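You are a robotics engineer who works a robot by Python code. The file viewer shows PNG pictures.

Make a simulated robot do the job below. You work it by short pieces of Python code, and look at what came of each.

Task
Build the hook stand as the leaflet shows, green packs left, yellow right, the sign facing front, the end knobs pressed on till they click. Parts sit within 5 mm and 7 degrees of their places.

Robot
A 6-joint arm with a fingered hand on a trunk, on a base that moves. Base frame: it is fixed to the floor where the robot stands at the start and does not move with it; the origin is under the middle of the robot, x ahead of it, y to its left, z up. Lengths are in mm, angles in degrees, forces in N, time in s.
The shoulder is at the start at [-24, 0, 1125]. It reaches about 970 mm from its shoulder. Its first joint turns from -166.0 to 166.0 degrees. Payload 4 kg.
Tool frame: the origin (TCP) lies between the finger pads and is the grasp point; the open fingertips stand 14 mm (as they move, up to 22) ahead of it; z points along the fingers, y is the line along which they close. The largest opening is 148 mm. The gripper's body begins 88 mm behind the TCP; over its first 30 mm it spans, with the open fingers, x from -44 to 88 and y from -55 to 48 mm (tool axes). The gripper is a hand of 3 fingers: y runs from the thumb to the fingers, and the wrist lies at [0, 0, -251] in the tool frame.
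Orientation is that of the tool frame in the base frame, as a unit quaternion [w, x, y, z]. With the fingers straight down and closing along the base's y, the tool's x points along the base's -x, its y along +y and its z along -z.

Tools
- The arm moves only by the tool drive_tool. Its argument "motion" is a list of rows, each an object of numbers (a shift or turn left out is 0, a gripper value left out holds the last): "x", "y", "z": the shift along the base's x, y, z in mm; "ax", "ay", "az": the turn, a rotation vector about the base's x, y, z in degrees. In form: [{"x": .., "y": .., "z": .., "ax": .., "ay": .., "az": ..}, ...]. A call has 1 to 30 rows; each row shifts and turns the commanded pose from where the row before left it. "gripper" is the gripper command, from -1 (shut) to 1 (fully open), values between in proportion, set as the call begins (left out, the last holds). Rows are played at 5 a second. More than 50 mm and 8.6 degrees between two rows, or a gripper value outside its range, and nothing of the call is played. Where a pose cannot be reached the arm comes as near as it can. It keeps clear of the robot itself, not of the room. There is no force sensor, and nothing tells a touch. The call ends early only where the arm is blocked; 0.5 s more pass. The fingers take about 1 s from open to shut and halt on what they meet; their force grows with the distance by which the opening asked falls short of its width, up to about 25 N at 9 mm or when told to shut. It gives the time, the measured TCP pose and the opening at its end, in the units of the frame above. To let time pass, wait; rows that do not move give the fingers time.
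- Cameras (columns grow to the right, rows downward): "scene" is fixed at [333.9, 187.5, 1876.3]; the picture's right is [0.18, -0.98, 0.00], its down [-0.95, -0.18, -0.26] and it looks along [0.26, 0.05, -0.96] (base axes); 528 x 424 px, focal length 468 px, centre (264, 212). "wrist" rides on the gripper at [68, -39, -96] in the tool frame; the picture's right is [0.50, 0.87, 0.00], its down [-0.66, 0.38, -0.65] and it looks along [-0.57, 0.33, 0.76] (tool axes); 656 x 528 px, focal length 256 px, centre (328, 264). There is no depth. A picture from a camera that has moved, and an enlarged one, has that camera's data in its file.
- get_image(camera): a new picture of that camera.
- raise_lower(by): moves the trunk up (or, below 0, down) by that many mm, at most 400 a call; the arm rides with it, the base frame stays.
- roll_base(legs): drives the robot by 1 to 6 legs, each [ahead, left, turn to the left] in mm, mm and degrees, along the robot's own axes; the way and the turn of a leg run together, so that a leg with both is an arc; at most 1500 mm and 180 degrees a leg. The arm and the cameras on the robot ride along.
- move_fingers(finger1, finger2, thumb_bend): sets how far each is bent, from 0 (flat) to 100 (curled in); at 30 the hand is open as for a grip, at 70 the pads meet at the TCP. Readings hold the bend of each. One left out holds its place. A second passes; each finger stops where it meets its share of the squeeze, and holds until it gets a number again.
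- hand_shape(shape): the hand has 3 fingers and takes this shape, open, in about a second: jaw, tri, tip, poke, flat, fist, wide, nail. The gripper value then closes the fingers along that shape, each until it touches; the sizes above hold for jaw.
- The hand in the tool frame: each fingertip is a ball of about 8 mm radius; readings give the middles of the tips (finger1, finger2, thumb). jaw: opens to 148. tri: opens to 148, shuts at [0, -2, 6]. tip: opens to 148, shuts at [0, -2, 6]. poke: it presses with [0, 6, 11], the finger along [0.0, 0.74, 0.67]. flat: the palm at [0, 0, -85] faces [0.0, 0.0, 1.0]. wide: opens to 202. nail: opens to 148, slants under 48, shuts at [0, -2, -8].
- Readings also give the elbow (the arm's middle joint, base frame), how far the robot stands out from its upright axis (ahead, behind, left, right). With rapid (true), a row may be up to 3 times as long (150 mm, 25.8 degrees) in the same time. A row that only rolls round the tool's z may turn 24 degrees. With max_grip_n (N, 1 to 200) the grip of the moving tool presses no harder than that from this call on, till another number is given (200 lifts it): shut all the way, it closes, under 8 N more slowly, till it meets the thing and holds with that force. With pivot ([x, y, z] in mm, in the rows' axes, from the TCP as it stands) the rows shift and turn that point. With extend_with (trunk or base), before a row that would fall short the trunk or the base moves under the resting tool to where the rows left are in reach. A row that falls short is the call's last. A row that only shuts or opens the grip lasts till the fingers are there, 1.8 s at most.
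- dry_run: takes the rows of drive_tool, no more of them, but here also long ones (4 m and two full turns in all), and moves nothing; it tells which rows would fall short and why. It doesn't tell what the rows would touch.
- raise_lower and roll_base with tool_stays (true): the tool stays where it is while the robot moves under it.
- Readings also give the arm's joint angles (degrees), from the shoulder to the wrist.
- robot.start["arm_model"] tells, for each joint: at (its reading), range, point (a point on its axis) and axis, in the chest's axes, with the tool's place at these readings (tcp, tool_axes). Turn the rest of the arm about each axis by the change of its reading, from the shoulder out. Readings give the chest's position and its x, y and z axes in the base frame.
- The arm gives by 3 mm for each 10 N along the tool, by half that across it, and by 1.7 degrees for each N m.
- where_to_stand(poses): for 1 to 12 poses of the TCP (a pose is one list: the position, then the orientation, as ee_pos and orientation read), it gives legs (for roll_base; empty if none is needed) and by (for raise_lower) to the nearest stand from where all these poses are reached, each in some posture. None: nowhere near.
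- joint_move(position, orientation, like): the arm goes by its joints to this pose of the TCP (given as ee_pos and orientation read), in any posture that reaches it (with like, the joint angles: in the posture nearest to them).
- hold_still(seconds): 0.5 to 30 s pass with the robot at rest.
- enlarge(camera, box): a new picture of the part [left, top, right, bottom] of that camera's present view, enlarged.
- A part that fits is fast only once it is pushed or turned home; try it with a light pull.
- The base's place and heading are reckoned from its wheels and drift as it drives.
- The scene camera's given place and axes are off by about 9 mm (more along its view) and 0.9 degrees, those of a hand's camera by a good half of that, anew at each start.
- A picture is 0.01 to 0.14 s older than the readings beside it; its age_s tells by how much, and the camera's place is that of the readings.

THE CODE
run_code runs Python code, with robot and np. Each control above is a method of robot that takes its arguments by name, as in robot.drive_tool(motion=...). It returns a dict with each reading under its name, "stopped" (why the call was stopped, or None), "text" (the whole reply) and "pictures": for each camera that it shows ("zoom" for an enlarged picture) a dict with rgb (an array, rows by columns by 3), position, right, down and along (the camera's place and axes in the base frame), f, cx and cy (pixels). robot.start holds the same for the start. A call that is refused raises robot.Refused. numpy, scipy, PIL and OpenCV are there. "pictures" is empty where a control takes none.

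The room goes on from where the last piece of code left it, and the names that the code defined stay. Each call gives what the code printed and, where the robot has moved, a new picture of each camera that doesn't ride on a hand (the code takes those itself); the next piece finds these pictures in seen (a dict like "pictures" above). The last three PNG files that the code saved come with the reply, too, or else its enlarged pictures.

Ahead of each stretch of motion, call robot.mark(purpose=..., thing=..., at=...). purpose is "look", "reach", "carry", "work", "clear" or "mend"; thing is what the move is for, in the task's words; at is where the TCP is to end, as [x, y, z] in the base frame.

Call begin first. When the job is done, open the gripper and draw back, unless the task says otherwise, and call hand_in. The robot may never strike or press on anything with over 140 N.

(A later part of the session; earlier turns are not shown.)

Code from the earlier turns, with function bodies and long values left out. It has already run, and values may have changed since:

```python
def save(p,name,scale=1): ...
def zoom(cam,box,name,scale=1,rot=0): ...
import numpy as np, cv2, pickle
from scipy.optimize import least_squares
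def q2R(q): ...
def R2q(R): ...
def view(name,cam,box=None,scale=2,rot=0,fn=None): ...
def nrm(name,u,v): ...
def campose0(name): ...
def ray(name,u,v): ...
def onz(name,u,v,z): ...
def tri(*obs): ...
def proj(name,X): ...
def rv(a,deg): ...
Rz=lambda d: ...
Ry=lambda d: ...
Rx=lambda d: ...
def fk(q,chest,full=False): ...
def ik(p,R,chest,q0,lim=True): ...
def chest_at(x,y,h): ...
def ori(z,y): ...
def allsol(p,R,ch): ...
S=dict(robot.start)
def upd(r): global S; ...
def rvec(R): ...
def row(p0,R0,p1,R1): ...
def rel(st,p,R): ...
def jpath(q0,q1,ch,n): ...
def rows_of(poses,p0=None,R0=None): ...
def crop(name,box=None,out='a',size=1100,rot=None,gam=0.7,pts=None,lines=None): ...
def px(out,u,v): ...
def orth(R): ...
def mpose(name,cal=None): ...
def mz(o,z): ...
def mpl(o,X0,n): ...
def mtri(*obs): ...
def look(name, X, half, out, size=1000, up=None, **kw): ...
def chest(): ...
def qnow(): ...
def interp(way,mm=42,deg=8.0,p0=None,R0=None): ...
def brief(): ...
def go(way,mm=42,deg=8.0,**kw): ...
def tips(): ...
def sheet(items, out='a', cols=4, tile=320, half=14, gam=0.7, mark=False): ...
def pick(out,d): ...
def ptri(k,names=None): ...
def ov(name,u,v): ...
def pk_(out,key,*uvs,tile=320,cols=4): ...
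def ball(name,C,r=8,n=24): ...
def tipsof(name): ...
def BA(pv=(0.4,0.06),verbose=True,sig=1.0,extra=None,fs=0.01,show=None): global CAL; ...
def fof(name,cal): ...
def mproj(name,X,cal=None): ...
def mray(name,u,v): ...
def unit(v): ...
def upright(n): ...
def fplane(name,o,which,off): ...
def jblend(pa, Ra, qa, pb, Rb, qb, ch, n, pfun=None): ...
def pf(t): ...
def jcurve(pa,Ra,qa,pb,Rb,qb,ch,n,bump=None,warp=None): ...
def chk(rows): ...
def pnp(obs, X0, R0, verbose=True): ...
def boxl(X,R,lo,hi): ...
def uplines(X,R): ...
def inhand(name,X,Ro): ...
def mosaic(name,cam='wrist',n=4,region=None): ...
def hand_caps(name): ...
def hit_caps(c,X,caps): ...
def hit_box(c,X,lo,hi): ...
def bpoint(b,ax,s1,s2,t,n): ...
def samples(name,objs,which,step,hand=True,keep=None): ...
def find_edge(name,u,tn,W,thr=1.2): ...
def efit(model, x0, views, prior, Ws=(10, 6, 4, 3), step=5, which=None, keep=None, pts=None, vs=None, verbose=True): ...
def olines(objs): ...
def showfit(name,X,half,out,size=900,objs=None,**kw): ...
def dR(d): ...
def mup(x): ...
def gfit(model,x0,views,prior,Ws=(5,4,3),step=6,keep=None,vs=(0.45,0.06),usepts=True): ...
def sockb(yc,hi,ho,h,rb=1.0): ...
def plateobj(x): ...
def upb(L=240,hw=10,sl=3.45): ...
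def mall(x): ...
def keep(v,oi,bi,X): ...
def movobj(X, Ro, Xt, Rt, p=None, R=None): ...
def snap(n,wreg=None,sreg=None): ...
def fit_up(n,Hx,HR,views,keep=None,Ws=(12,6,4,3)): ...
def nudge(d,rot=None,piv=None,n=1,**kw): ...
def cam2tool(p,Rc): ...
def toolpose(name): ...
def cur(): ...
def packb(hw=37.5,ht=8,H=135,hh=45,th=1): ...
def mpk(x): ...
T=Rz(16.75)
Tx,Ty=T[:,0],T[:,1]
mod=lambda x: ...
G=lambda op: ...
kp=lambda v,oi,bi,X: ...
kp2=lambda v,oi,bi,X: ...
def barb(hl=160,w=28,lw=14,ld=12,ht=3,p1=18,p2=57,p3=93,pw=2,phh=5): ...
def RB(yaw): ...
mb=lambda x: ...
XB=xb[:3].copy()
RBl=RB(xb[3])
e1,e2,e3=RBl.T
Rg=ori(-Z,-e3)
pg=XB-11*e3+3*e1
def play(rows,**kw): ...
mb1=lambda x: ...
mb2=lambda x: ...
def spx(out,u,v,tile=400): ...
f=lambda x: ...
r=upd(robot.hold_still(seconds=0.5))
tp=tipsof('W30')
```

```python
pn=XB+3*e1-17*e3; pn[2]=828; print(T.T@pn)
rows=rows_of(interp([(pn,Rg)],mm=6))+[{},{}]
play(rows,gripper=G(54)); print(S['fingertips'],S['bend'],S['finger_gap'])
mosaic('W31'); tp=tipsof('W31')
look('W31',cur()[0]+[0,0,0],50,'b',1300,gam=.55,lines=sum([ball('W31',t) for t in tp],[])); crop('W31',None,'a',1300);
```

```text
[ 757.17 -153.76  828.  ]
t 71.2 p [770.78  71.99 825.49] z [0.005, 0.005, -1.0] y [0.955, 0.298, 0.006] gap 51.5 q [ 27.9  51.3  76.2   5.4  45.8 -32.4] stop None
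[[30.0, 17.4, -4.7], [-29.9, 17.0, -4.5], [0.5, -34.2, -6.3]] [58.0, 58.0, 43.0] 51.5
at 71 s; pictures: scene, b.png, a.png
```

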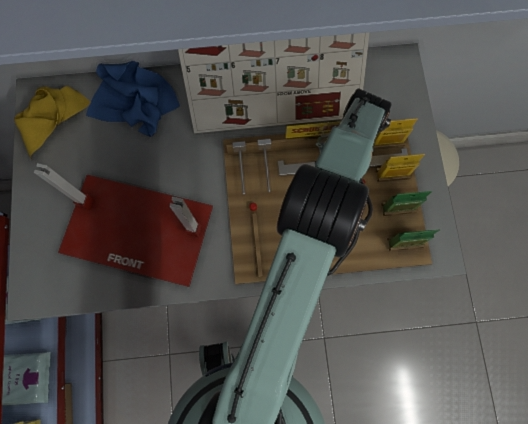

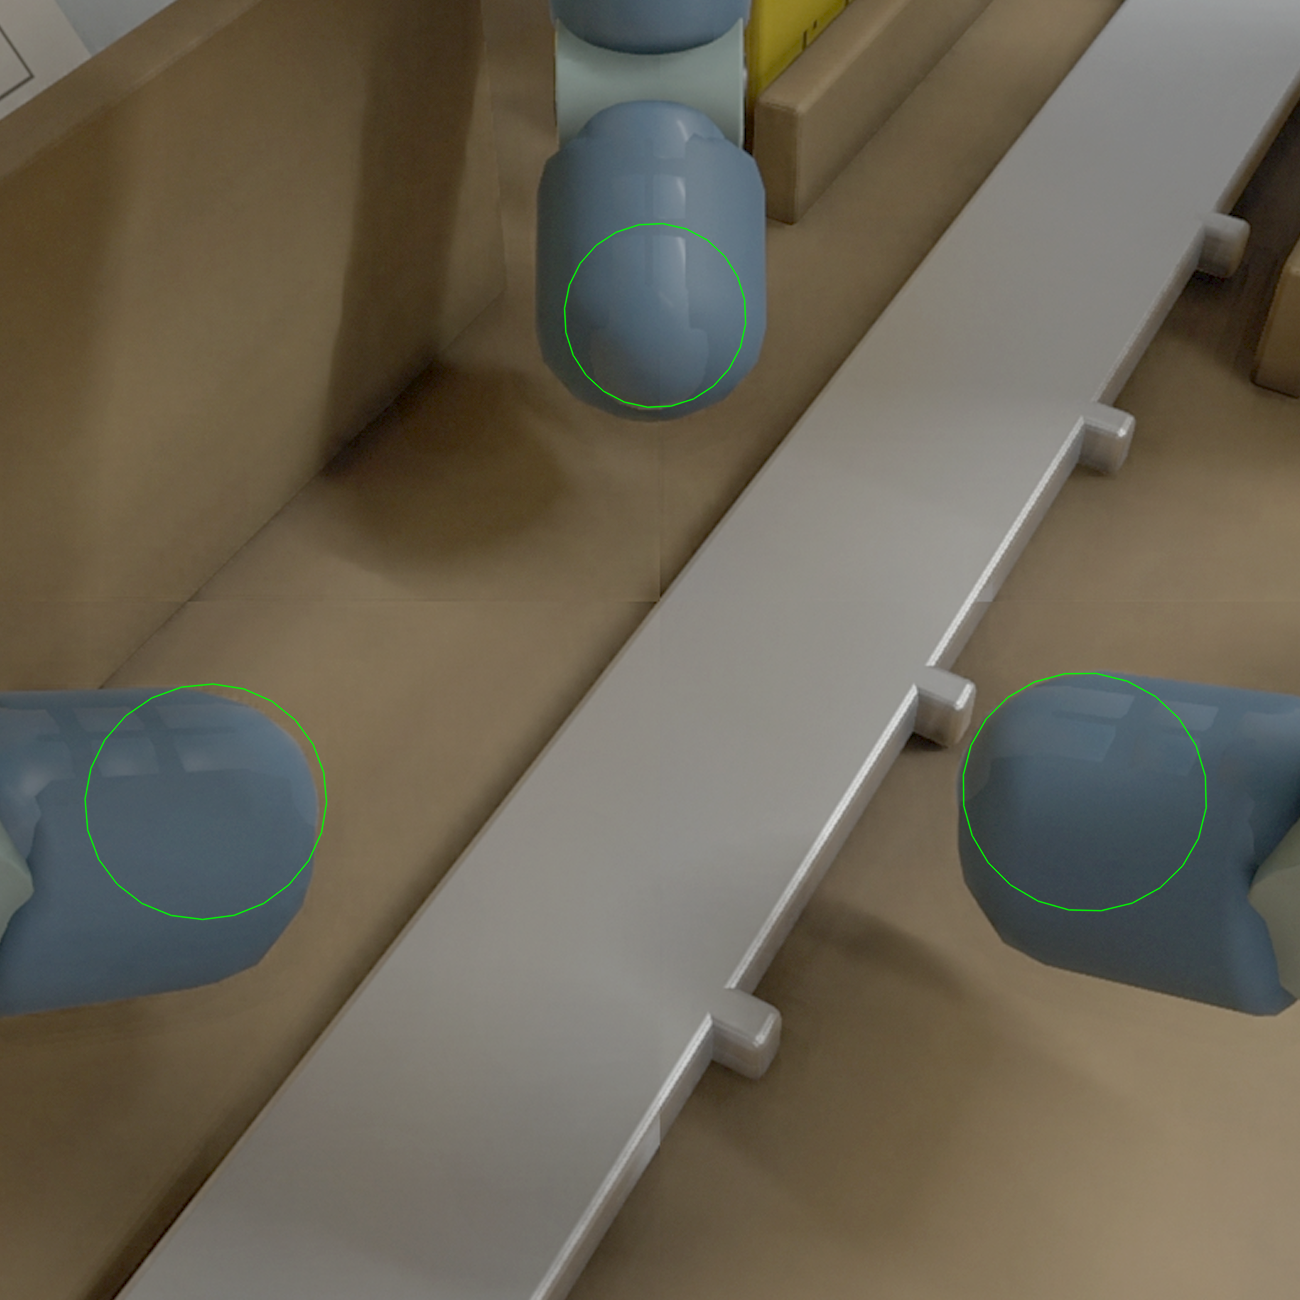

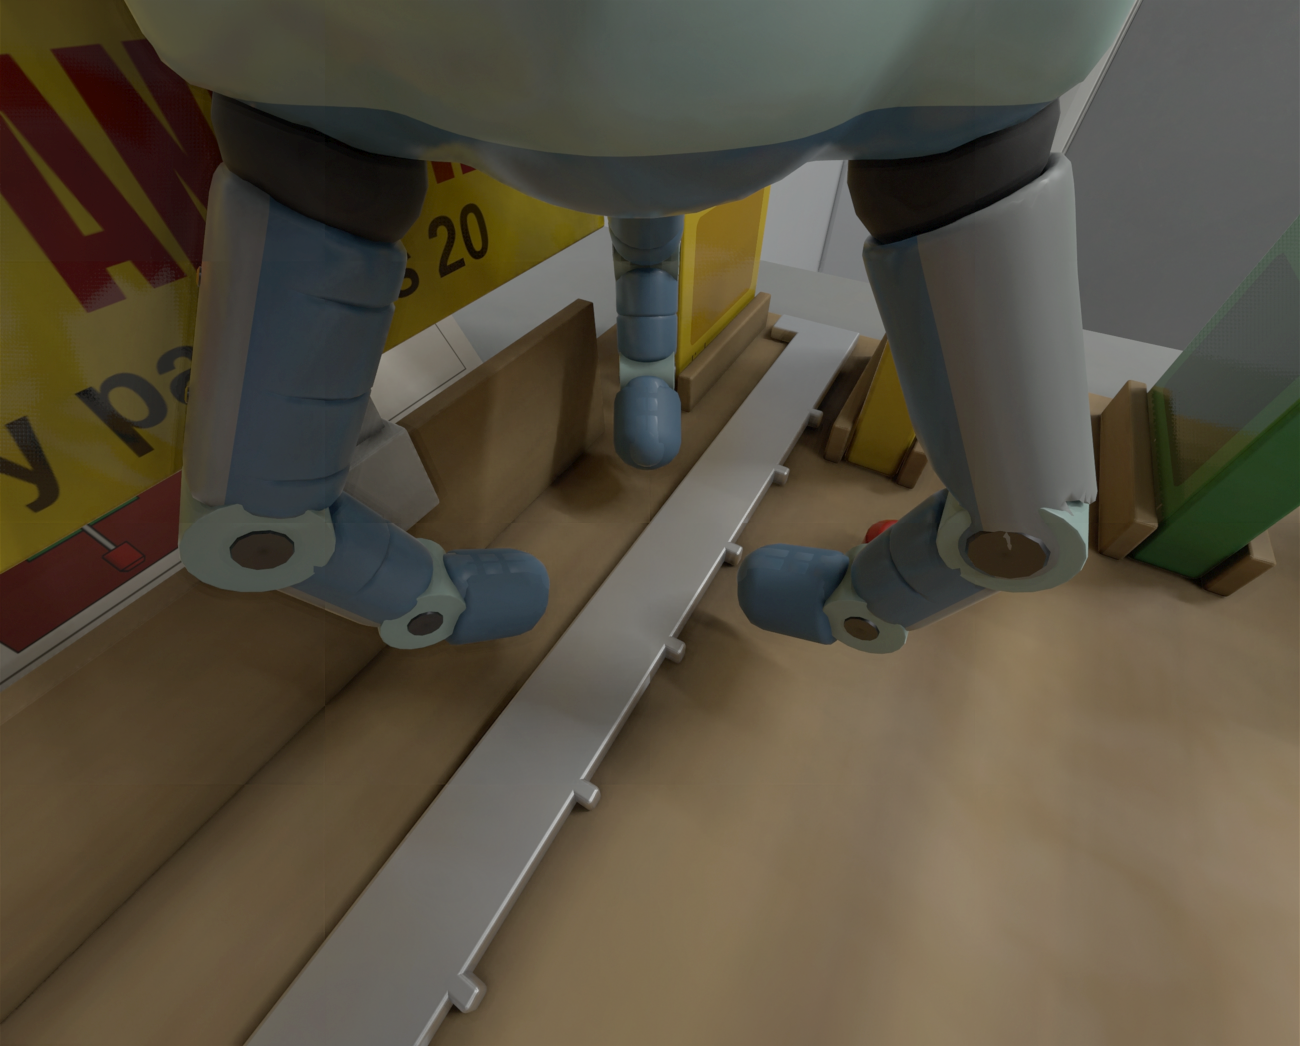

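```python
def pegin(s): return np.array([s+1.95,-3,0.17])
def pegout(s): return np.array([s+2.2,-3,4.3])
ob=[(pegin(18.28),px('b',711,1015)),(pegin(-18.28),px('b',917,686)),(pegin(-57.43),px('b',1082,417)),(pegin(-93.57),px('b',1199,224)),(pegout(18.28),px('b',762,1047)),(pegout(-18.28),px('b',960,712)),(pegout(-57.43),px('b',1121,441)),(pegin(57.43),ov('W31',575,789)),(pegin(93.57),ov('W31',449,984))]
f=lambda x: np.concatenate([mproj('W31',XB+x[:3]+Rz(x[3])@RBl@m)-o[1:] for m,o in ob])
s=least_squares(f,np.zeros(4)); print(T.T@s.x[:3],s.x[3],s.fun.round(1))
Hx,HR=inhand('W31',XB+s.x[:3],Rz(s.x[3])@RBl); print(Hx,HR)
print('tray at tool z',Hx[2]+3,' bar spans y',Hx[1],Hx[1]+24)
```

```text
[ 3.67  0.44 -2.86] -0.26205794421672773 [ 0.9 -0.3  0.3 -0.4 -0.9 -2.4 -3.  -3.2  3.5  2.   0.8  2.7 -0.5  2.5  1.9  0.9 -3.1 -1.9]
[ -3.15 -15.1   19.16] [[ 1.   -0.    0.01]
 [ 0.01 -0.01 -1.  ]
 [ 0.    1.   -0.01]]
tray at tool z 22.15930702238707  bar spans y -15.104600721501786 8.895399278498214
at 71 s; pictures: none, as the robot has not moved
```

```python
def signb(hw=100,th=2,h=55,neck=15,cw=15,cd=6.2,ch=23.5): # origin: top of the clip's middle
    return [([-th,-hw,neck],[th,hw,neck+h],1.0),([-cd,-cw,-ch],[cd,cw,0],.7),([-2,-12,-1],[2,12,neck+1],.5)]
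def hookb(cw=15,cd=6.2,ch=33,rz=30,rr=2.5,rl=108.5): # origin: top of the clip's middle; rod toward -x
    return [([-cd,-cw,-ch],[-cd+2.5,cw,0],.7),([-cd,-cw,-3],[cd,cw,0],.7),([-cd-rl,-rr,-rz-rr],[-cd+1,rr,-rz+rr],rr-.01,[0])]
def mrail(x):
    o=T@x[:3]; Q=Rz(x[3])
    return [(o,Q,[([-x[4],-x[5],-50],[x[4],x[6],0],.6)]),(o+Q@[x[7],x[8],x[9]],Q@Ry(x[10]),signb(*x[11:18])),(o+Q@[x[18],x[19],x[20]],Q@Ry(x[21]),hookb(*x[26:32])),(o+Q@[x[22],x[23],x[24]],Q@Ry(x[25]),hookb(*x[26:32]))]
x0=np.r_[810.8,-116.5,856,16.75,2.7,90,225, 0,0,4.5,0, 100,2,55,15,15,6.2,23.5, 0,210,3.7,0, 0,150,3.7,0, 15,6.2,33,30,2.5,108.5]
pr=np.r_[1,.01,1,.3,.5,2,3, 1,1,1,2, 1,.5,1,1,.5,.5,1, 1,1,1,1, 1,1,1,1, .5,.5,1,1,.3,1]
kp=lambda v,oi,bi,X: X[2]>810 and not(oi==0 and X[2]<850)
xr=efit(mrail,x0,['S0','W0','W1','W2','W3','W7','W18','W22'],pr,Ws=(8,5,3),keep=kp,step=4)
RAIL=mrail(xr)
x=efit(lambda x:RAIL,[0.],['W31'],[1],Ws=(25,14,8,4),keep=kp,vs=(2.5,.15),step=3)
print('TCP in tray axes',T.T@toolpose('W31')[0])
showfit('W31',T@[808,-120,860],70,'a',1100,gam=.6); showfit('W2',T@[790,30,850],90,'b',1100,gam=.6);
```

```text
x [ 811.01 -116.5   856.17   16.79    2.83   90.62  225.19   -0.1    -0.28    3.9     0.22  100.35    2.35   55.33   13.79   14.94    6.21   23.93   -0.59
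  210.38    3.86   -0.73   -0.29  150.27    3.69   -0.55   14.86    6.22   33.63   28.22    2.35  108.51] 
sd [0.14 0.01 0.17 0.02 0.12 0.18 0.13 0.18 0.06 0.27 0.11 0.06 0.07 0.17 0.23 0.09 0.15 0.26 0.19 0.03 0.25 0.26 0.19 0.04 0.25 0.27 0.03 0.08 0.23 0.36 0.03
 1.  ]
   S0 220 med 0.49 
   W0 97 med 0.33 
   W1 99 med 0.58 
   W2 194 med 0.26 
   W3 47 med 1.21 
   W7 153 med 0.55 
   W18 47 med 0.46 
   W22 116 med 1.58 
x [0.] 
sd [1.]
   W31 18 med 0.27 [ 0.25 -1.86  0.52 -0.03 -0.1  -0.1 ]
TCP in tray axes [ 758.55 -155.21  826.14]
at 71 s; pictures: a.png, b.png
```

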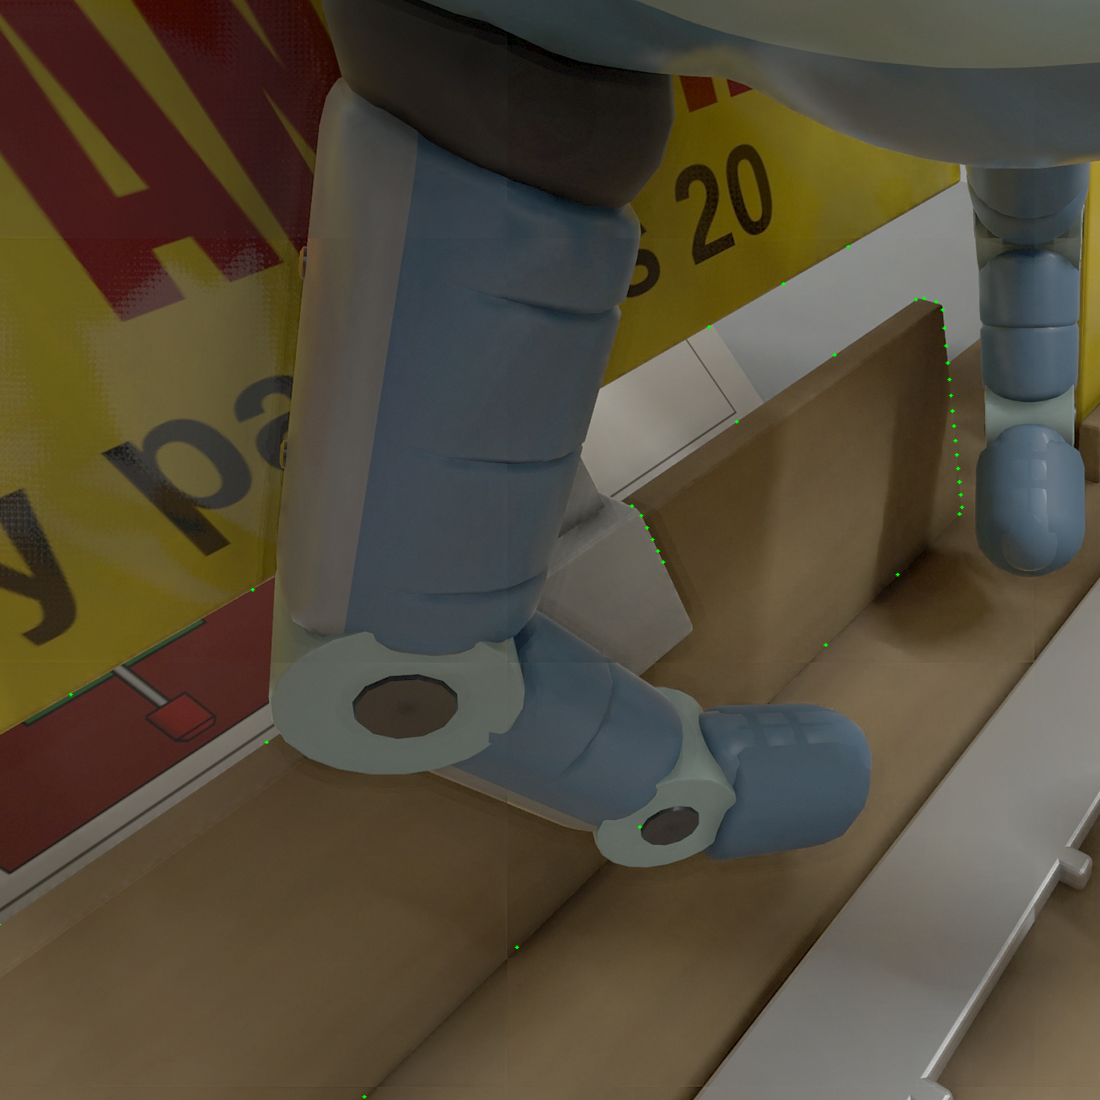

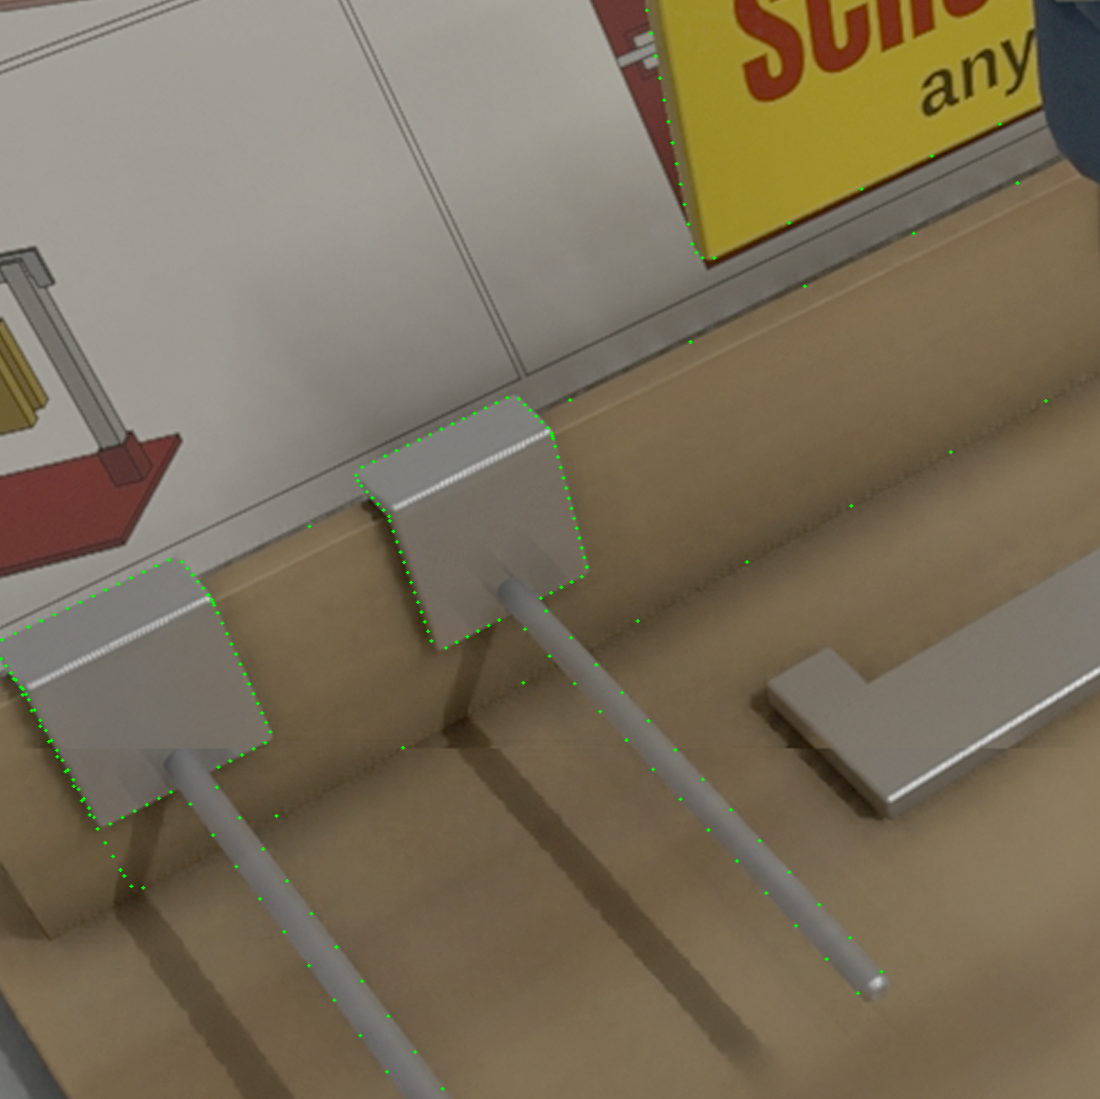

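```python
d=1.2*Tx
play([dict(x=d[0],y=d[1],z=-5),dict(z=-4),dict(z=-3.5)],max_grip_n=6); print(S['fingertips'],S['bend'],S['finger_gap'],S['chest position'])
mosaic('W32'); tp=tipsof('W32')
x=efit(lambda x:RAIL,[0.],['W32'],[1],Ws=(25,14,8,4),keep=kp,vs=(2.5,.15),step=3)
print('TCP in tray axes',T.T@toolpose('W32')[0],T.T@cur()[0])
look('W32',cur()[0]+[0,0,0],50,'b',1300,gam=.55); showfit('W32',T@[808,-120,860],70,'a',900,gam=.6);
```

```text
t 72.3 p [771.64  71.8  815.01] z [0.004, 0.006, -1.0] y [0.955, 0.298, 0.006] gap 51.5 q [ 27.7  52.8  75.5   5.5  44.9 -32.3] stop None
[[30.0, 17.4, -4.7], [-29.9, 17.0, -4.5], [0.5, -34.2, -6.3]] [58.0, 58.0, 43.0] 51.5 [140.6, 185.3, 1129.9]
x [0.] 
sd [1.]
   W32 16 med 0.25 [ 0.76 -1.34 -1.56 -0.12 -0.1  -0.03]
TCP in tray axes [ 759.99 -155.41  813.66] [ 759.59 -153.63  815.01]
at 72 s; pictures: scene, b.png, a.png
```

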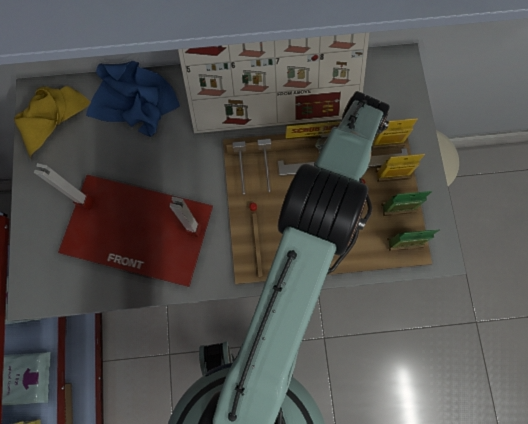

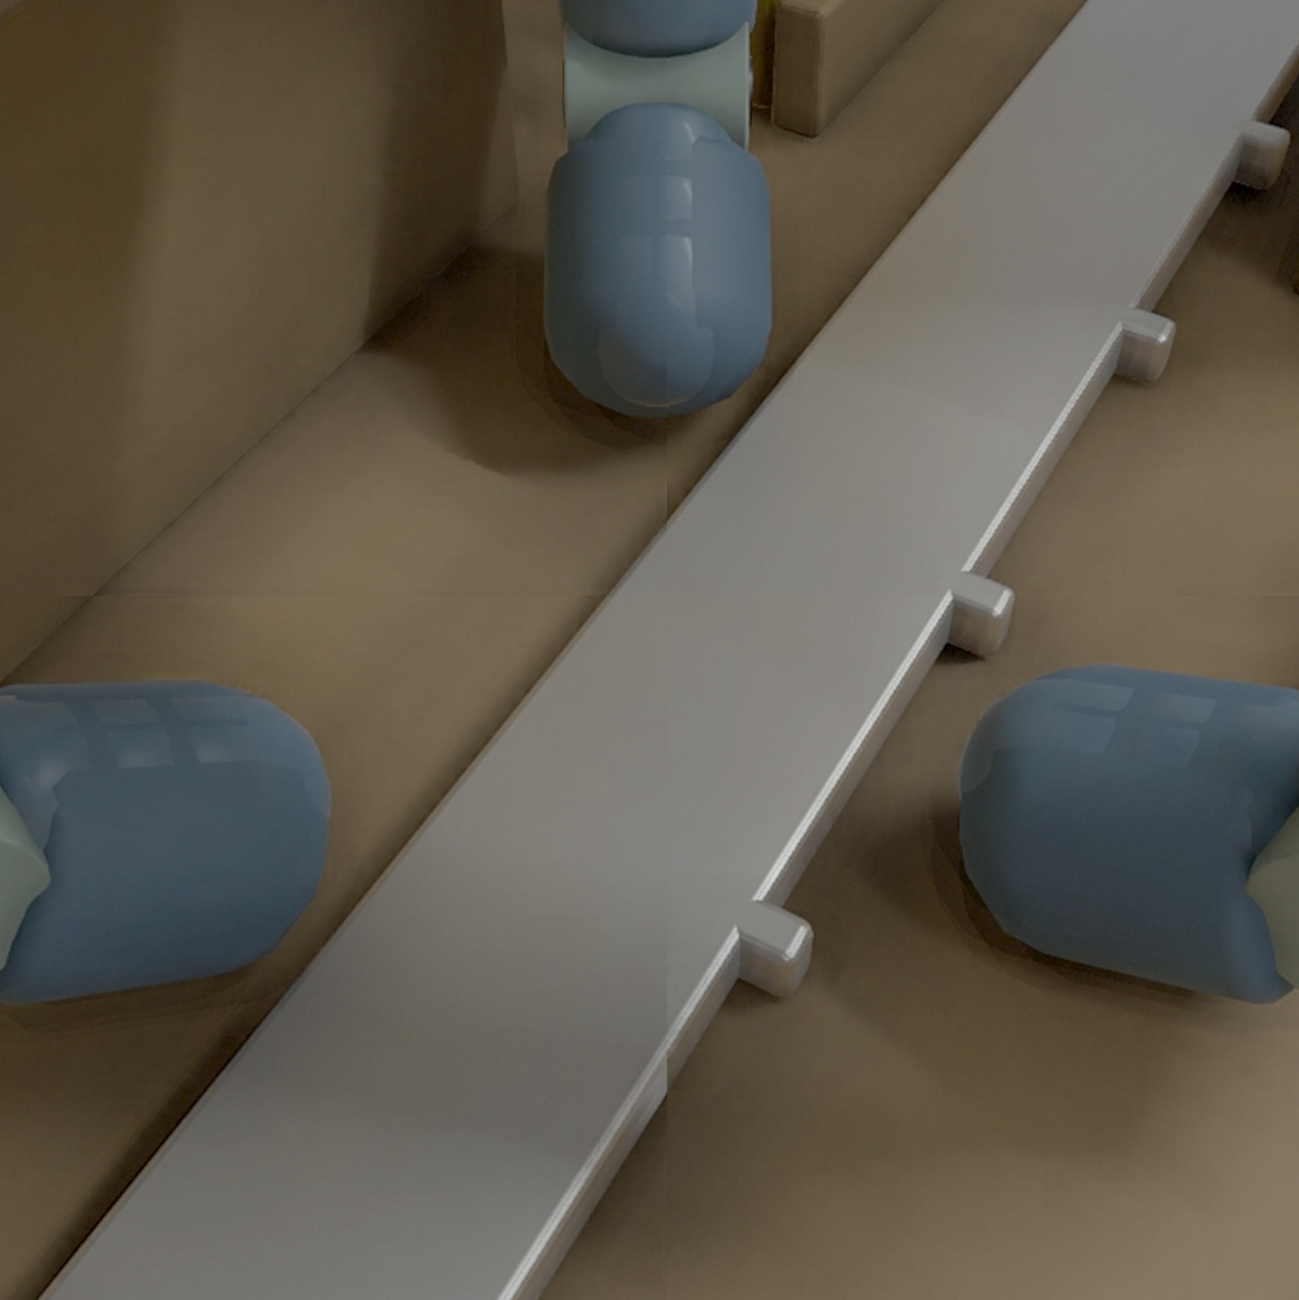

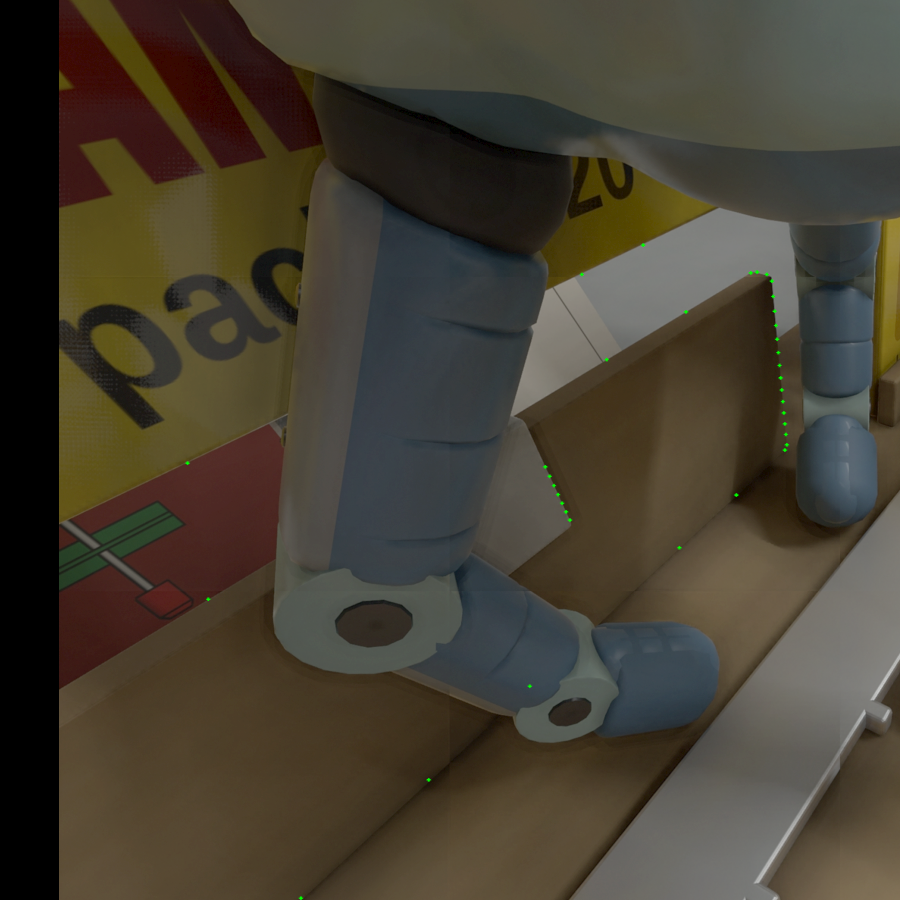

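```python
play([dict(z=-0.5),dict(z=-1),dict(z=-1),dict(z=-1),{},{}],gripper=G(46)); print(S['fingertips'],S['bend'],S['finger_gap'],S['chest position'])
mosaic('W33'); tp=tipsof('W33')
x=efit(lambda x:RAIL,[0.],['W33'],[1],Ws=(25,14,8,4),keep=kp,vs=(2.5,.15),step=3)
print('TCP in tray axes',T.T@toolpose('W33')[0],T.T@cur()[0])
look('W33',cur()[0]+[0,0,0],50,'b',1300,gam=.55); crop('W33',None,'a',1000);
```

```text
t 74.0 p [771.84  71.29 809.38] z [0.005, 0.006, -1.0] y [0.955, 0.297, 0.007] gap 47.5 q [ 27.7  53.2  75.4   5.5  44.7 -32.4] stop None
[[27.5, 15.9, -8.0], [-27.2, 14.6, -8.1], [0.5, -31.7, -8.1]] [61.0, 62.0, 50.0] 47.5 [140.6, 185.3, 1129.9]
x [0.] 
sd [1.]
   W33 9 med 0.28 [ 0.88 -0.52 -0.21 -0.07 -0.07 -0.03]
TCP in tray axes [ 760.37 -155.09  809.3 ] [ 759.64 -154.18  809.38]
at 74 s; pictures: scene, b.png, a.png
```

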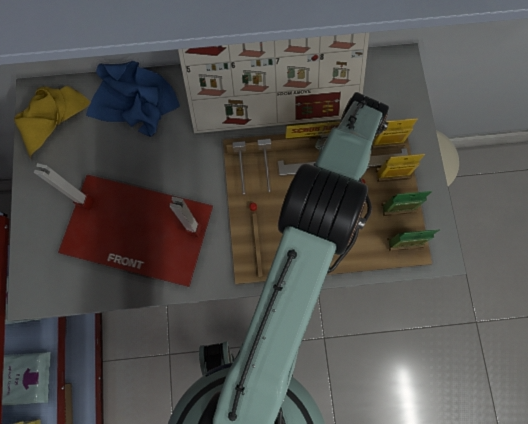

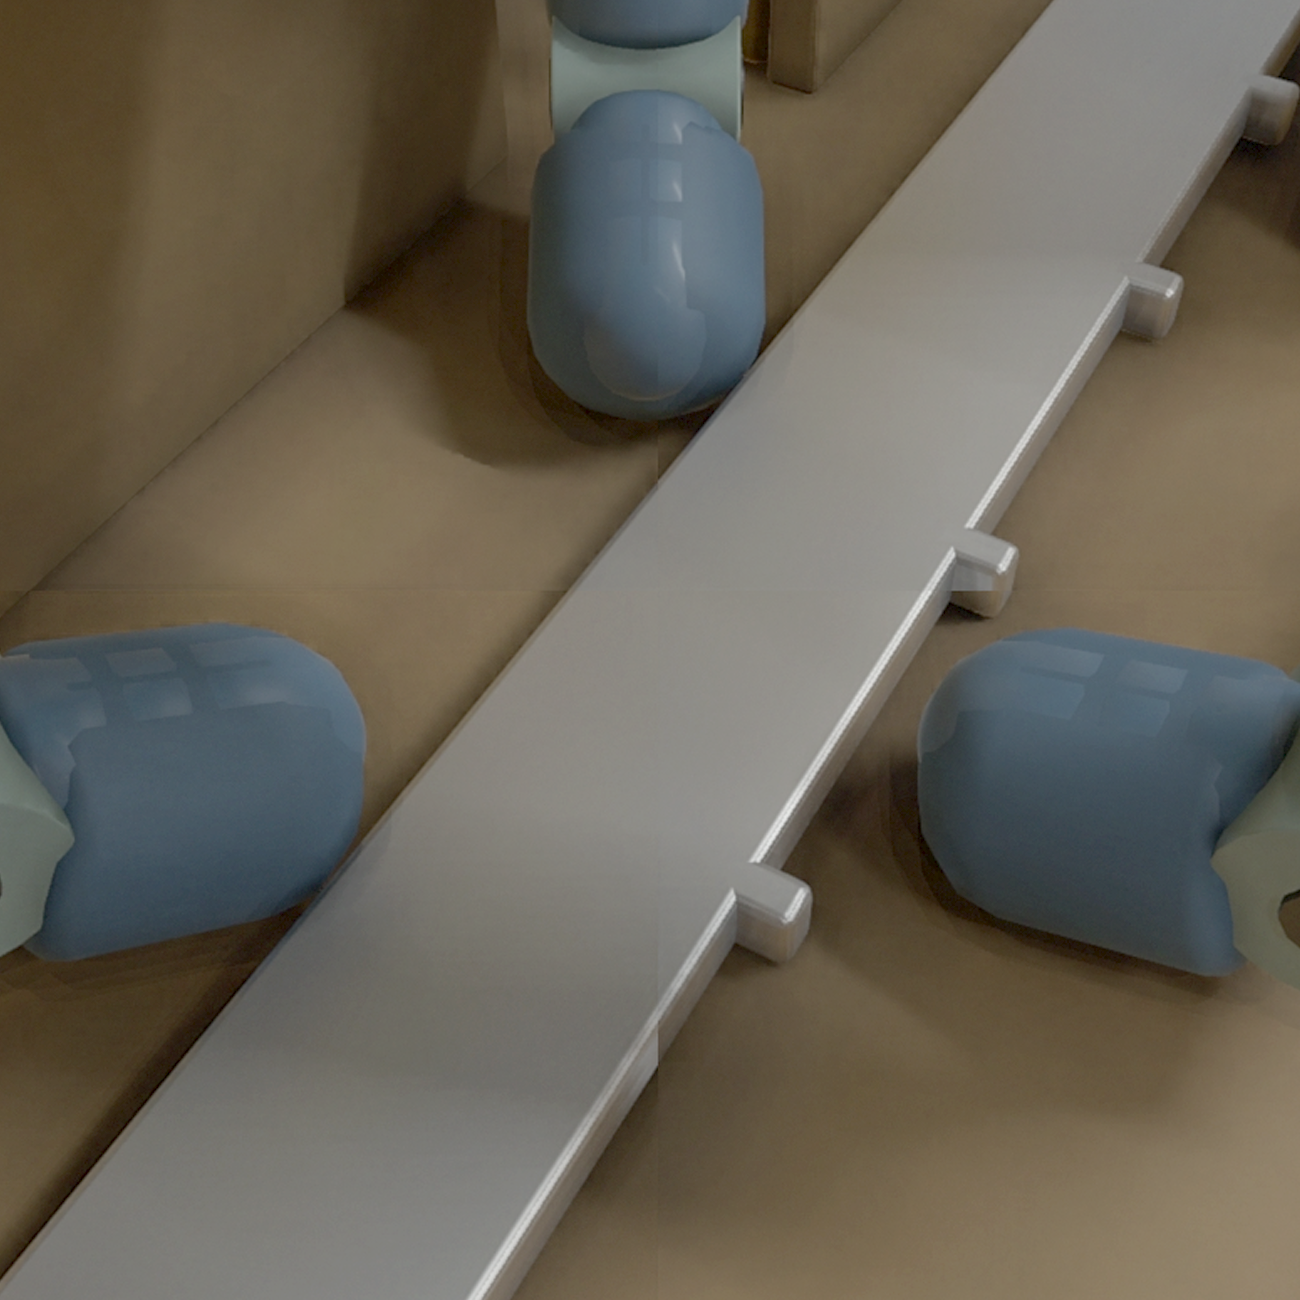

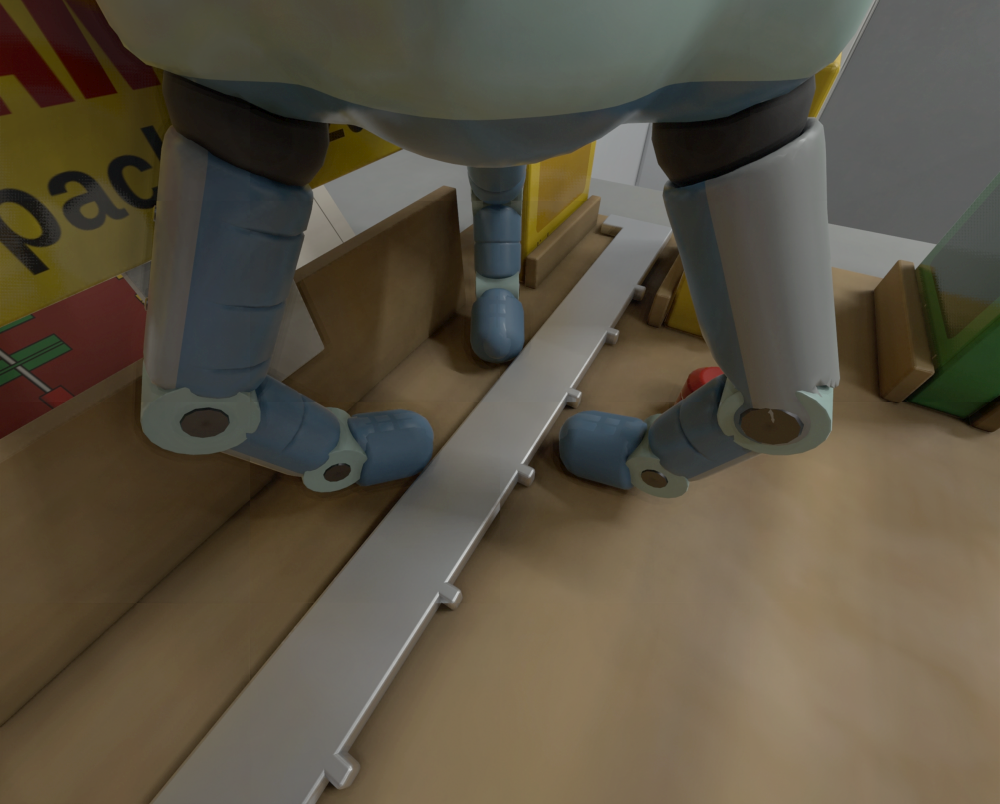

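```python
play([dict(z=-1.5)])
play([{}],gripper=-1,max_grip_n=6); print(S['fingertips'],S['bend'],S['finger_gap'],S['chest position'])
mosaic('W34'); tp=tipsof('W34')
x=efit(lambda x:RAIL,[0.],['W34'],[1],Ws=(25,14,8,4),keep=kp,vs=(2.5,.15),step=3)
print('TCP in tray axes',T.T@toolpose('W34')[0],T.T@cur()[0])
look('W34',cur()[0]+[0,0,0],50,'b',1300,gam=.55); crop('W34',None,'a',1000);
```

```text
t 74.5 p [771.86  70.35 808.74] z [0.004, 0.006, -1.0] y [0.955, 0.298, 0.006] gap 47.5 q [ 27.7  53.3  75.3   5.5  44.6 -32.4] stop None
t 75.8 p [772.05  70.43 809.26] z [0.004, 0.006, -1.0] y [0.955, 0.297, 0.006] gap 28.5 q [ 27.7  53.3  75.3   5.5  44.7 -32.3] stop None
[[13.9, 10.2, -7.2], [-20.3, 11.6, -7.9], [0.2, -27.3, -8.2]] [70.0, 66.0, 53.0] 28.5 [140.6, 185.4, 1129.9]
x [0.] 
sd [1.]
   W34 9 med 0.09 [ 1.66 -0.54 -0.79 -0.04 -0.02  0.03]
TCP in tray axes [ 761.08 -156.11  808.53] [ 759.59 -155.06  809.26]
at 76 s; pictures: scene, b.png, a.png
```

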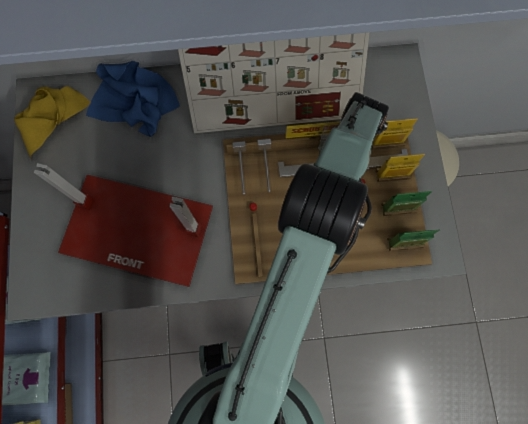

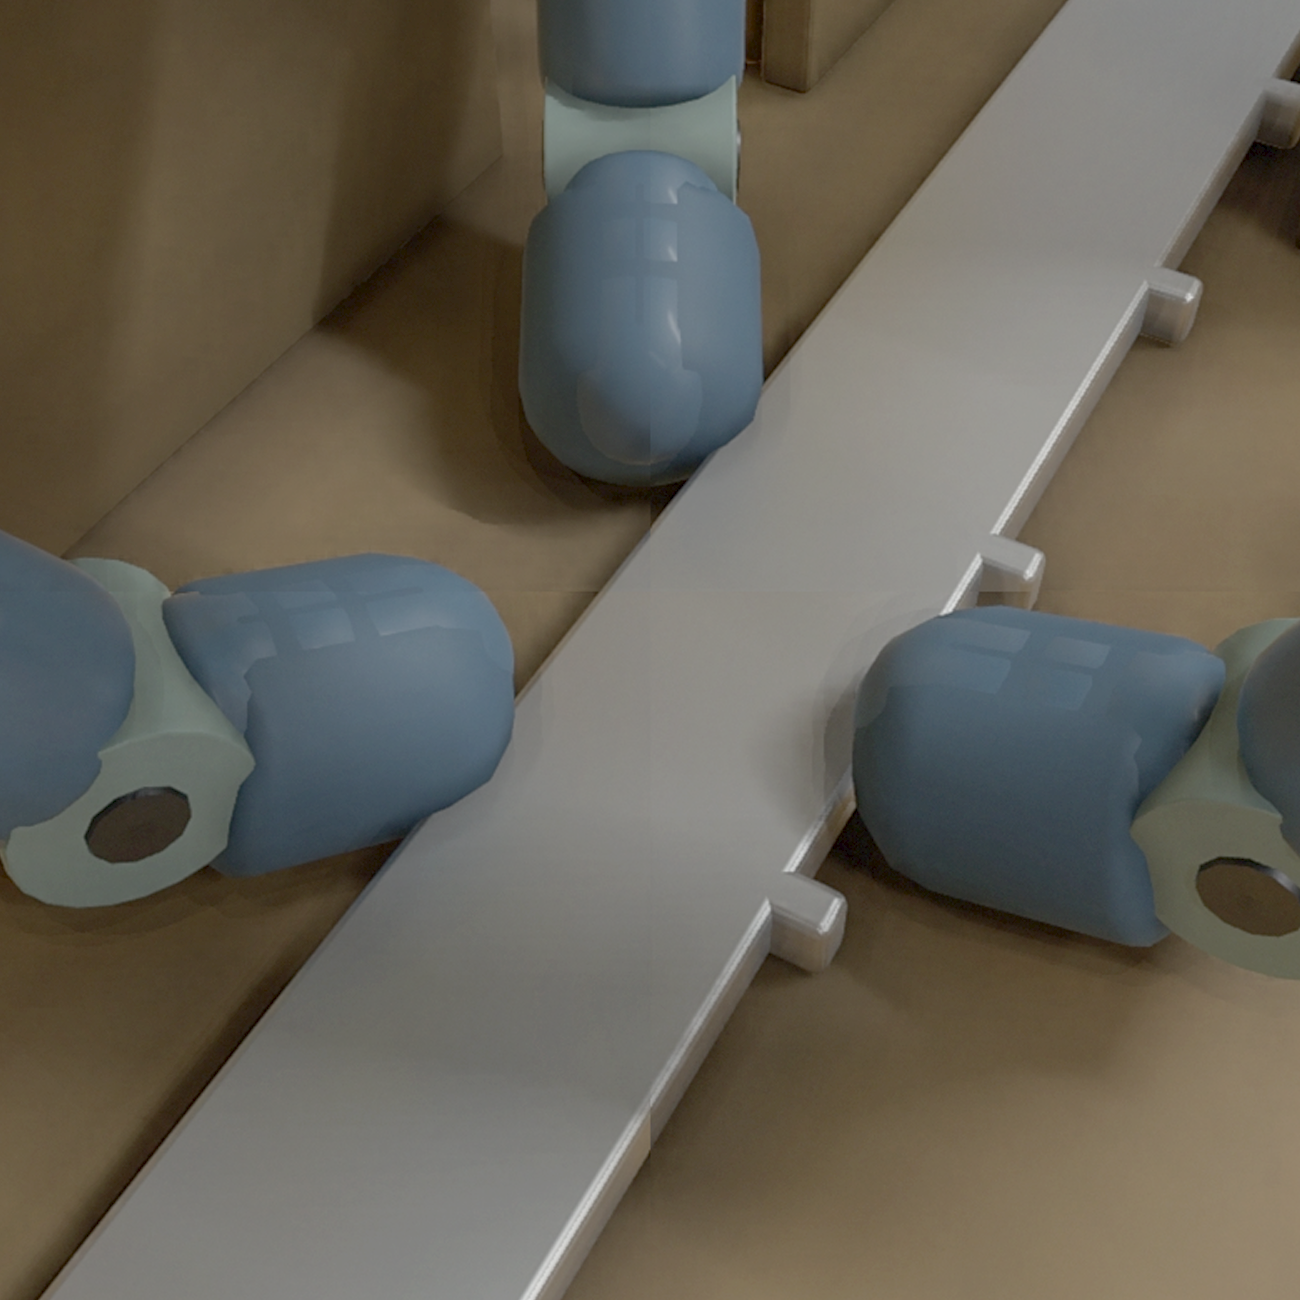

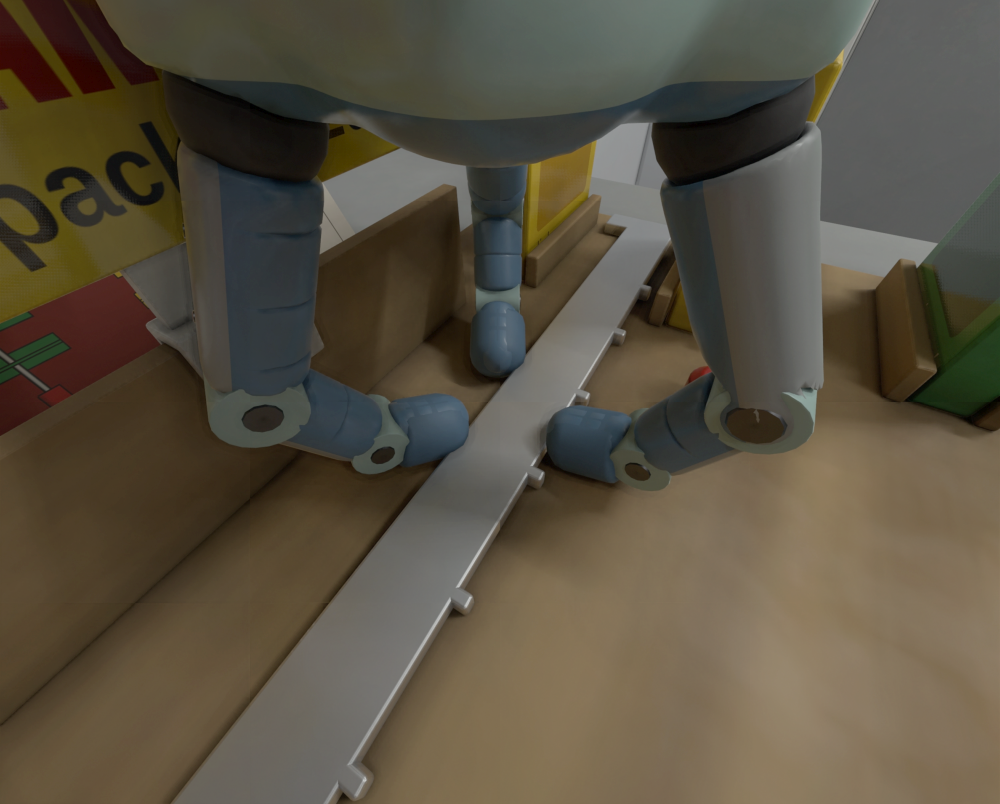

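```python
robot.mark(purpose='carry',thing='crossbar',at=[540,524,1040])
d=-1.0*Tx
play([dict(z=4),dict(x=d[0],y=d[1],z=8)]); print(S['fingertips'],S['bend'],S['finger_gap'],S['chest position'])
mosaic('W35')
look('W35',cur()[0]+[0,0,0],50,'b',1300,gam=.55); crop('W35',None,'a',1000);
```

```text
t 76.7 p [770.15  71.14 820.76] z [0.005, 0.007, -1.0] y [0.954, 0.299, 0.007] gap 25.3 q [ 27.9  51.9  76.1   5.5  45.2 -32.5] stop None
[[11.7, 10.2, -8.8], [-14.2, 8.7, -10.7], [0.5, -25.3, -7.3]] [72.0, 71.0, 53.0] 25.3 [141.5, 185.3, 1128.9]
at 77 s; pictures: scene, b.png, a.png
```

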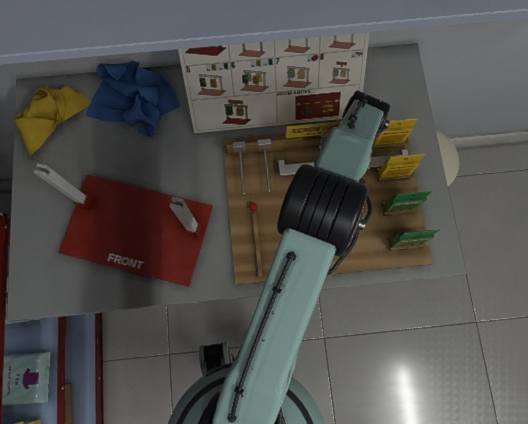

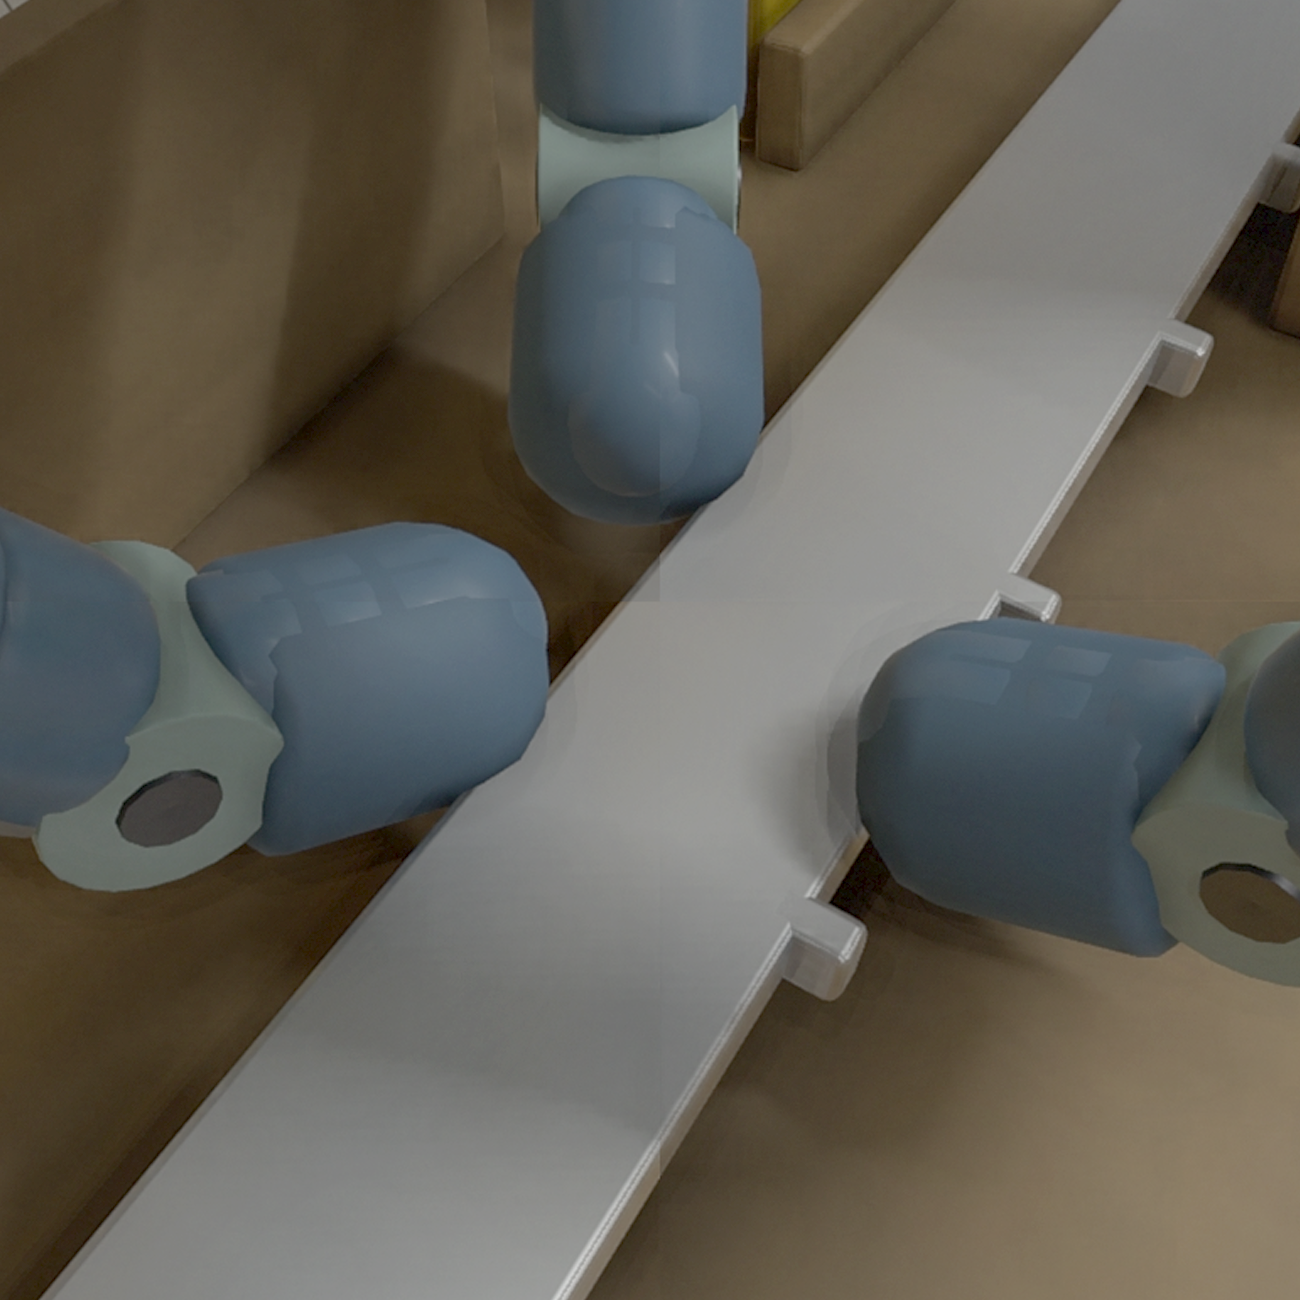

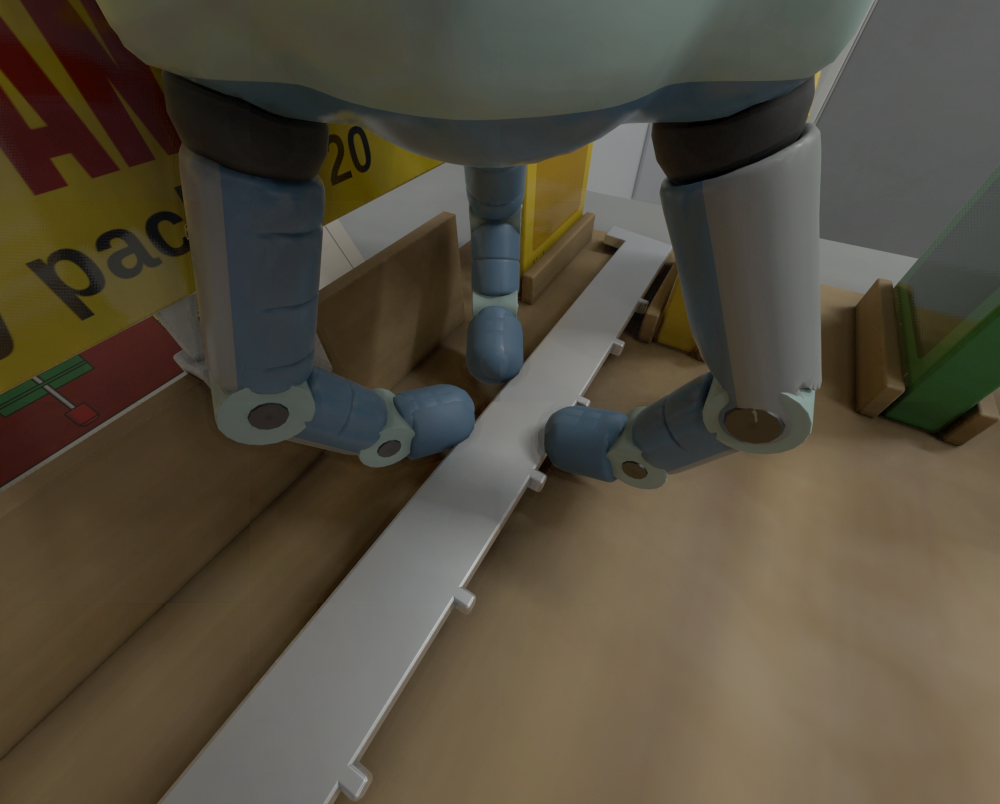

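```python
def barpts(view,Xb,Rb,out='a',ss=(57.43,18.28,-18.28,-57.43,-93.57),extra=()):
    it=[(str(s),view,Xb+Rb@[s,-3,2],9) for s in ss]+[('end',view,Xb+Rb@[-150,-3,-20],30)]+list(extra)
    sheet(it,out,cols=3,tile=400,gam=.55)
p,R=toolpose('W34'); Xb0=p+R@[-2,-19.5,-0.5]; Rb0=RBl
barpts('W34',Xb0,Rb0,'a',ss=(93.57,57.43,18.28,-57.43,-93.57))
p,R=toolpose('W35'); Xb1=p+R@[-2,-19.5,0.5]; Rb1=rv(Tx,3)@RBl
barpts('W35',Xb1,Rb1,'b',ss=(93.57,57.43,18.28,-57.43,-93.57))
```

```text
at 77 s; pictures: a.png, b.png
```

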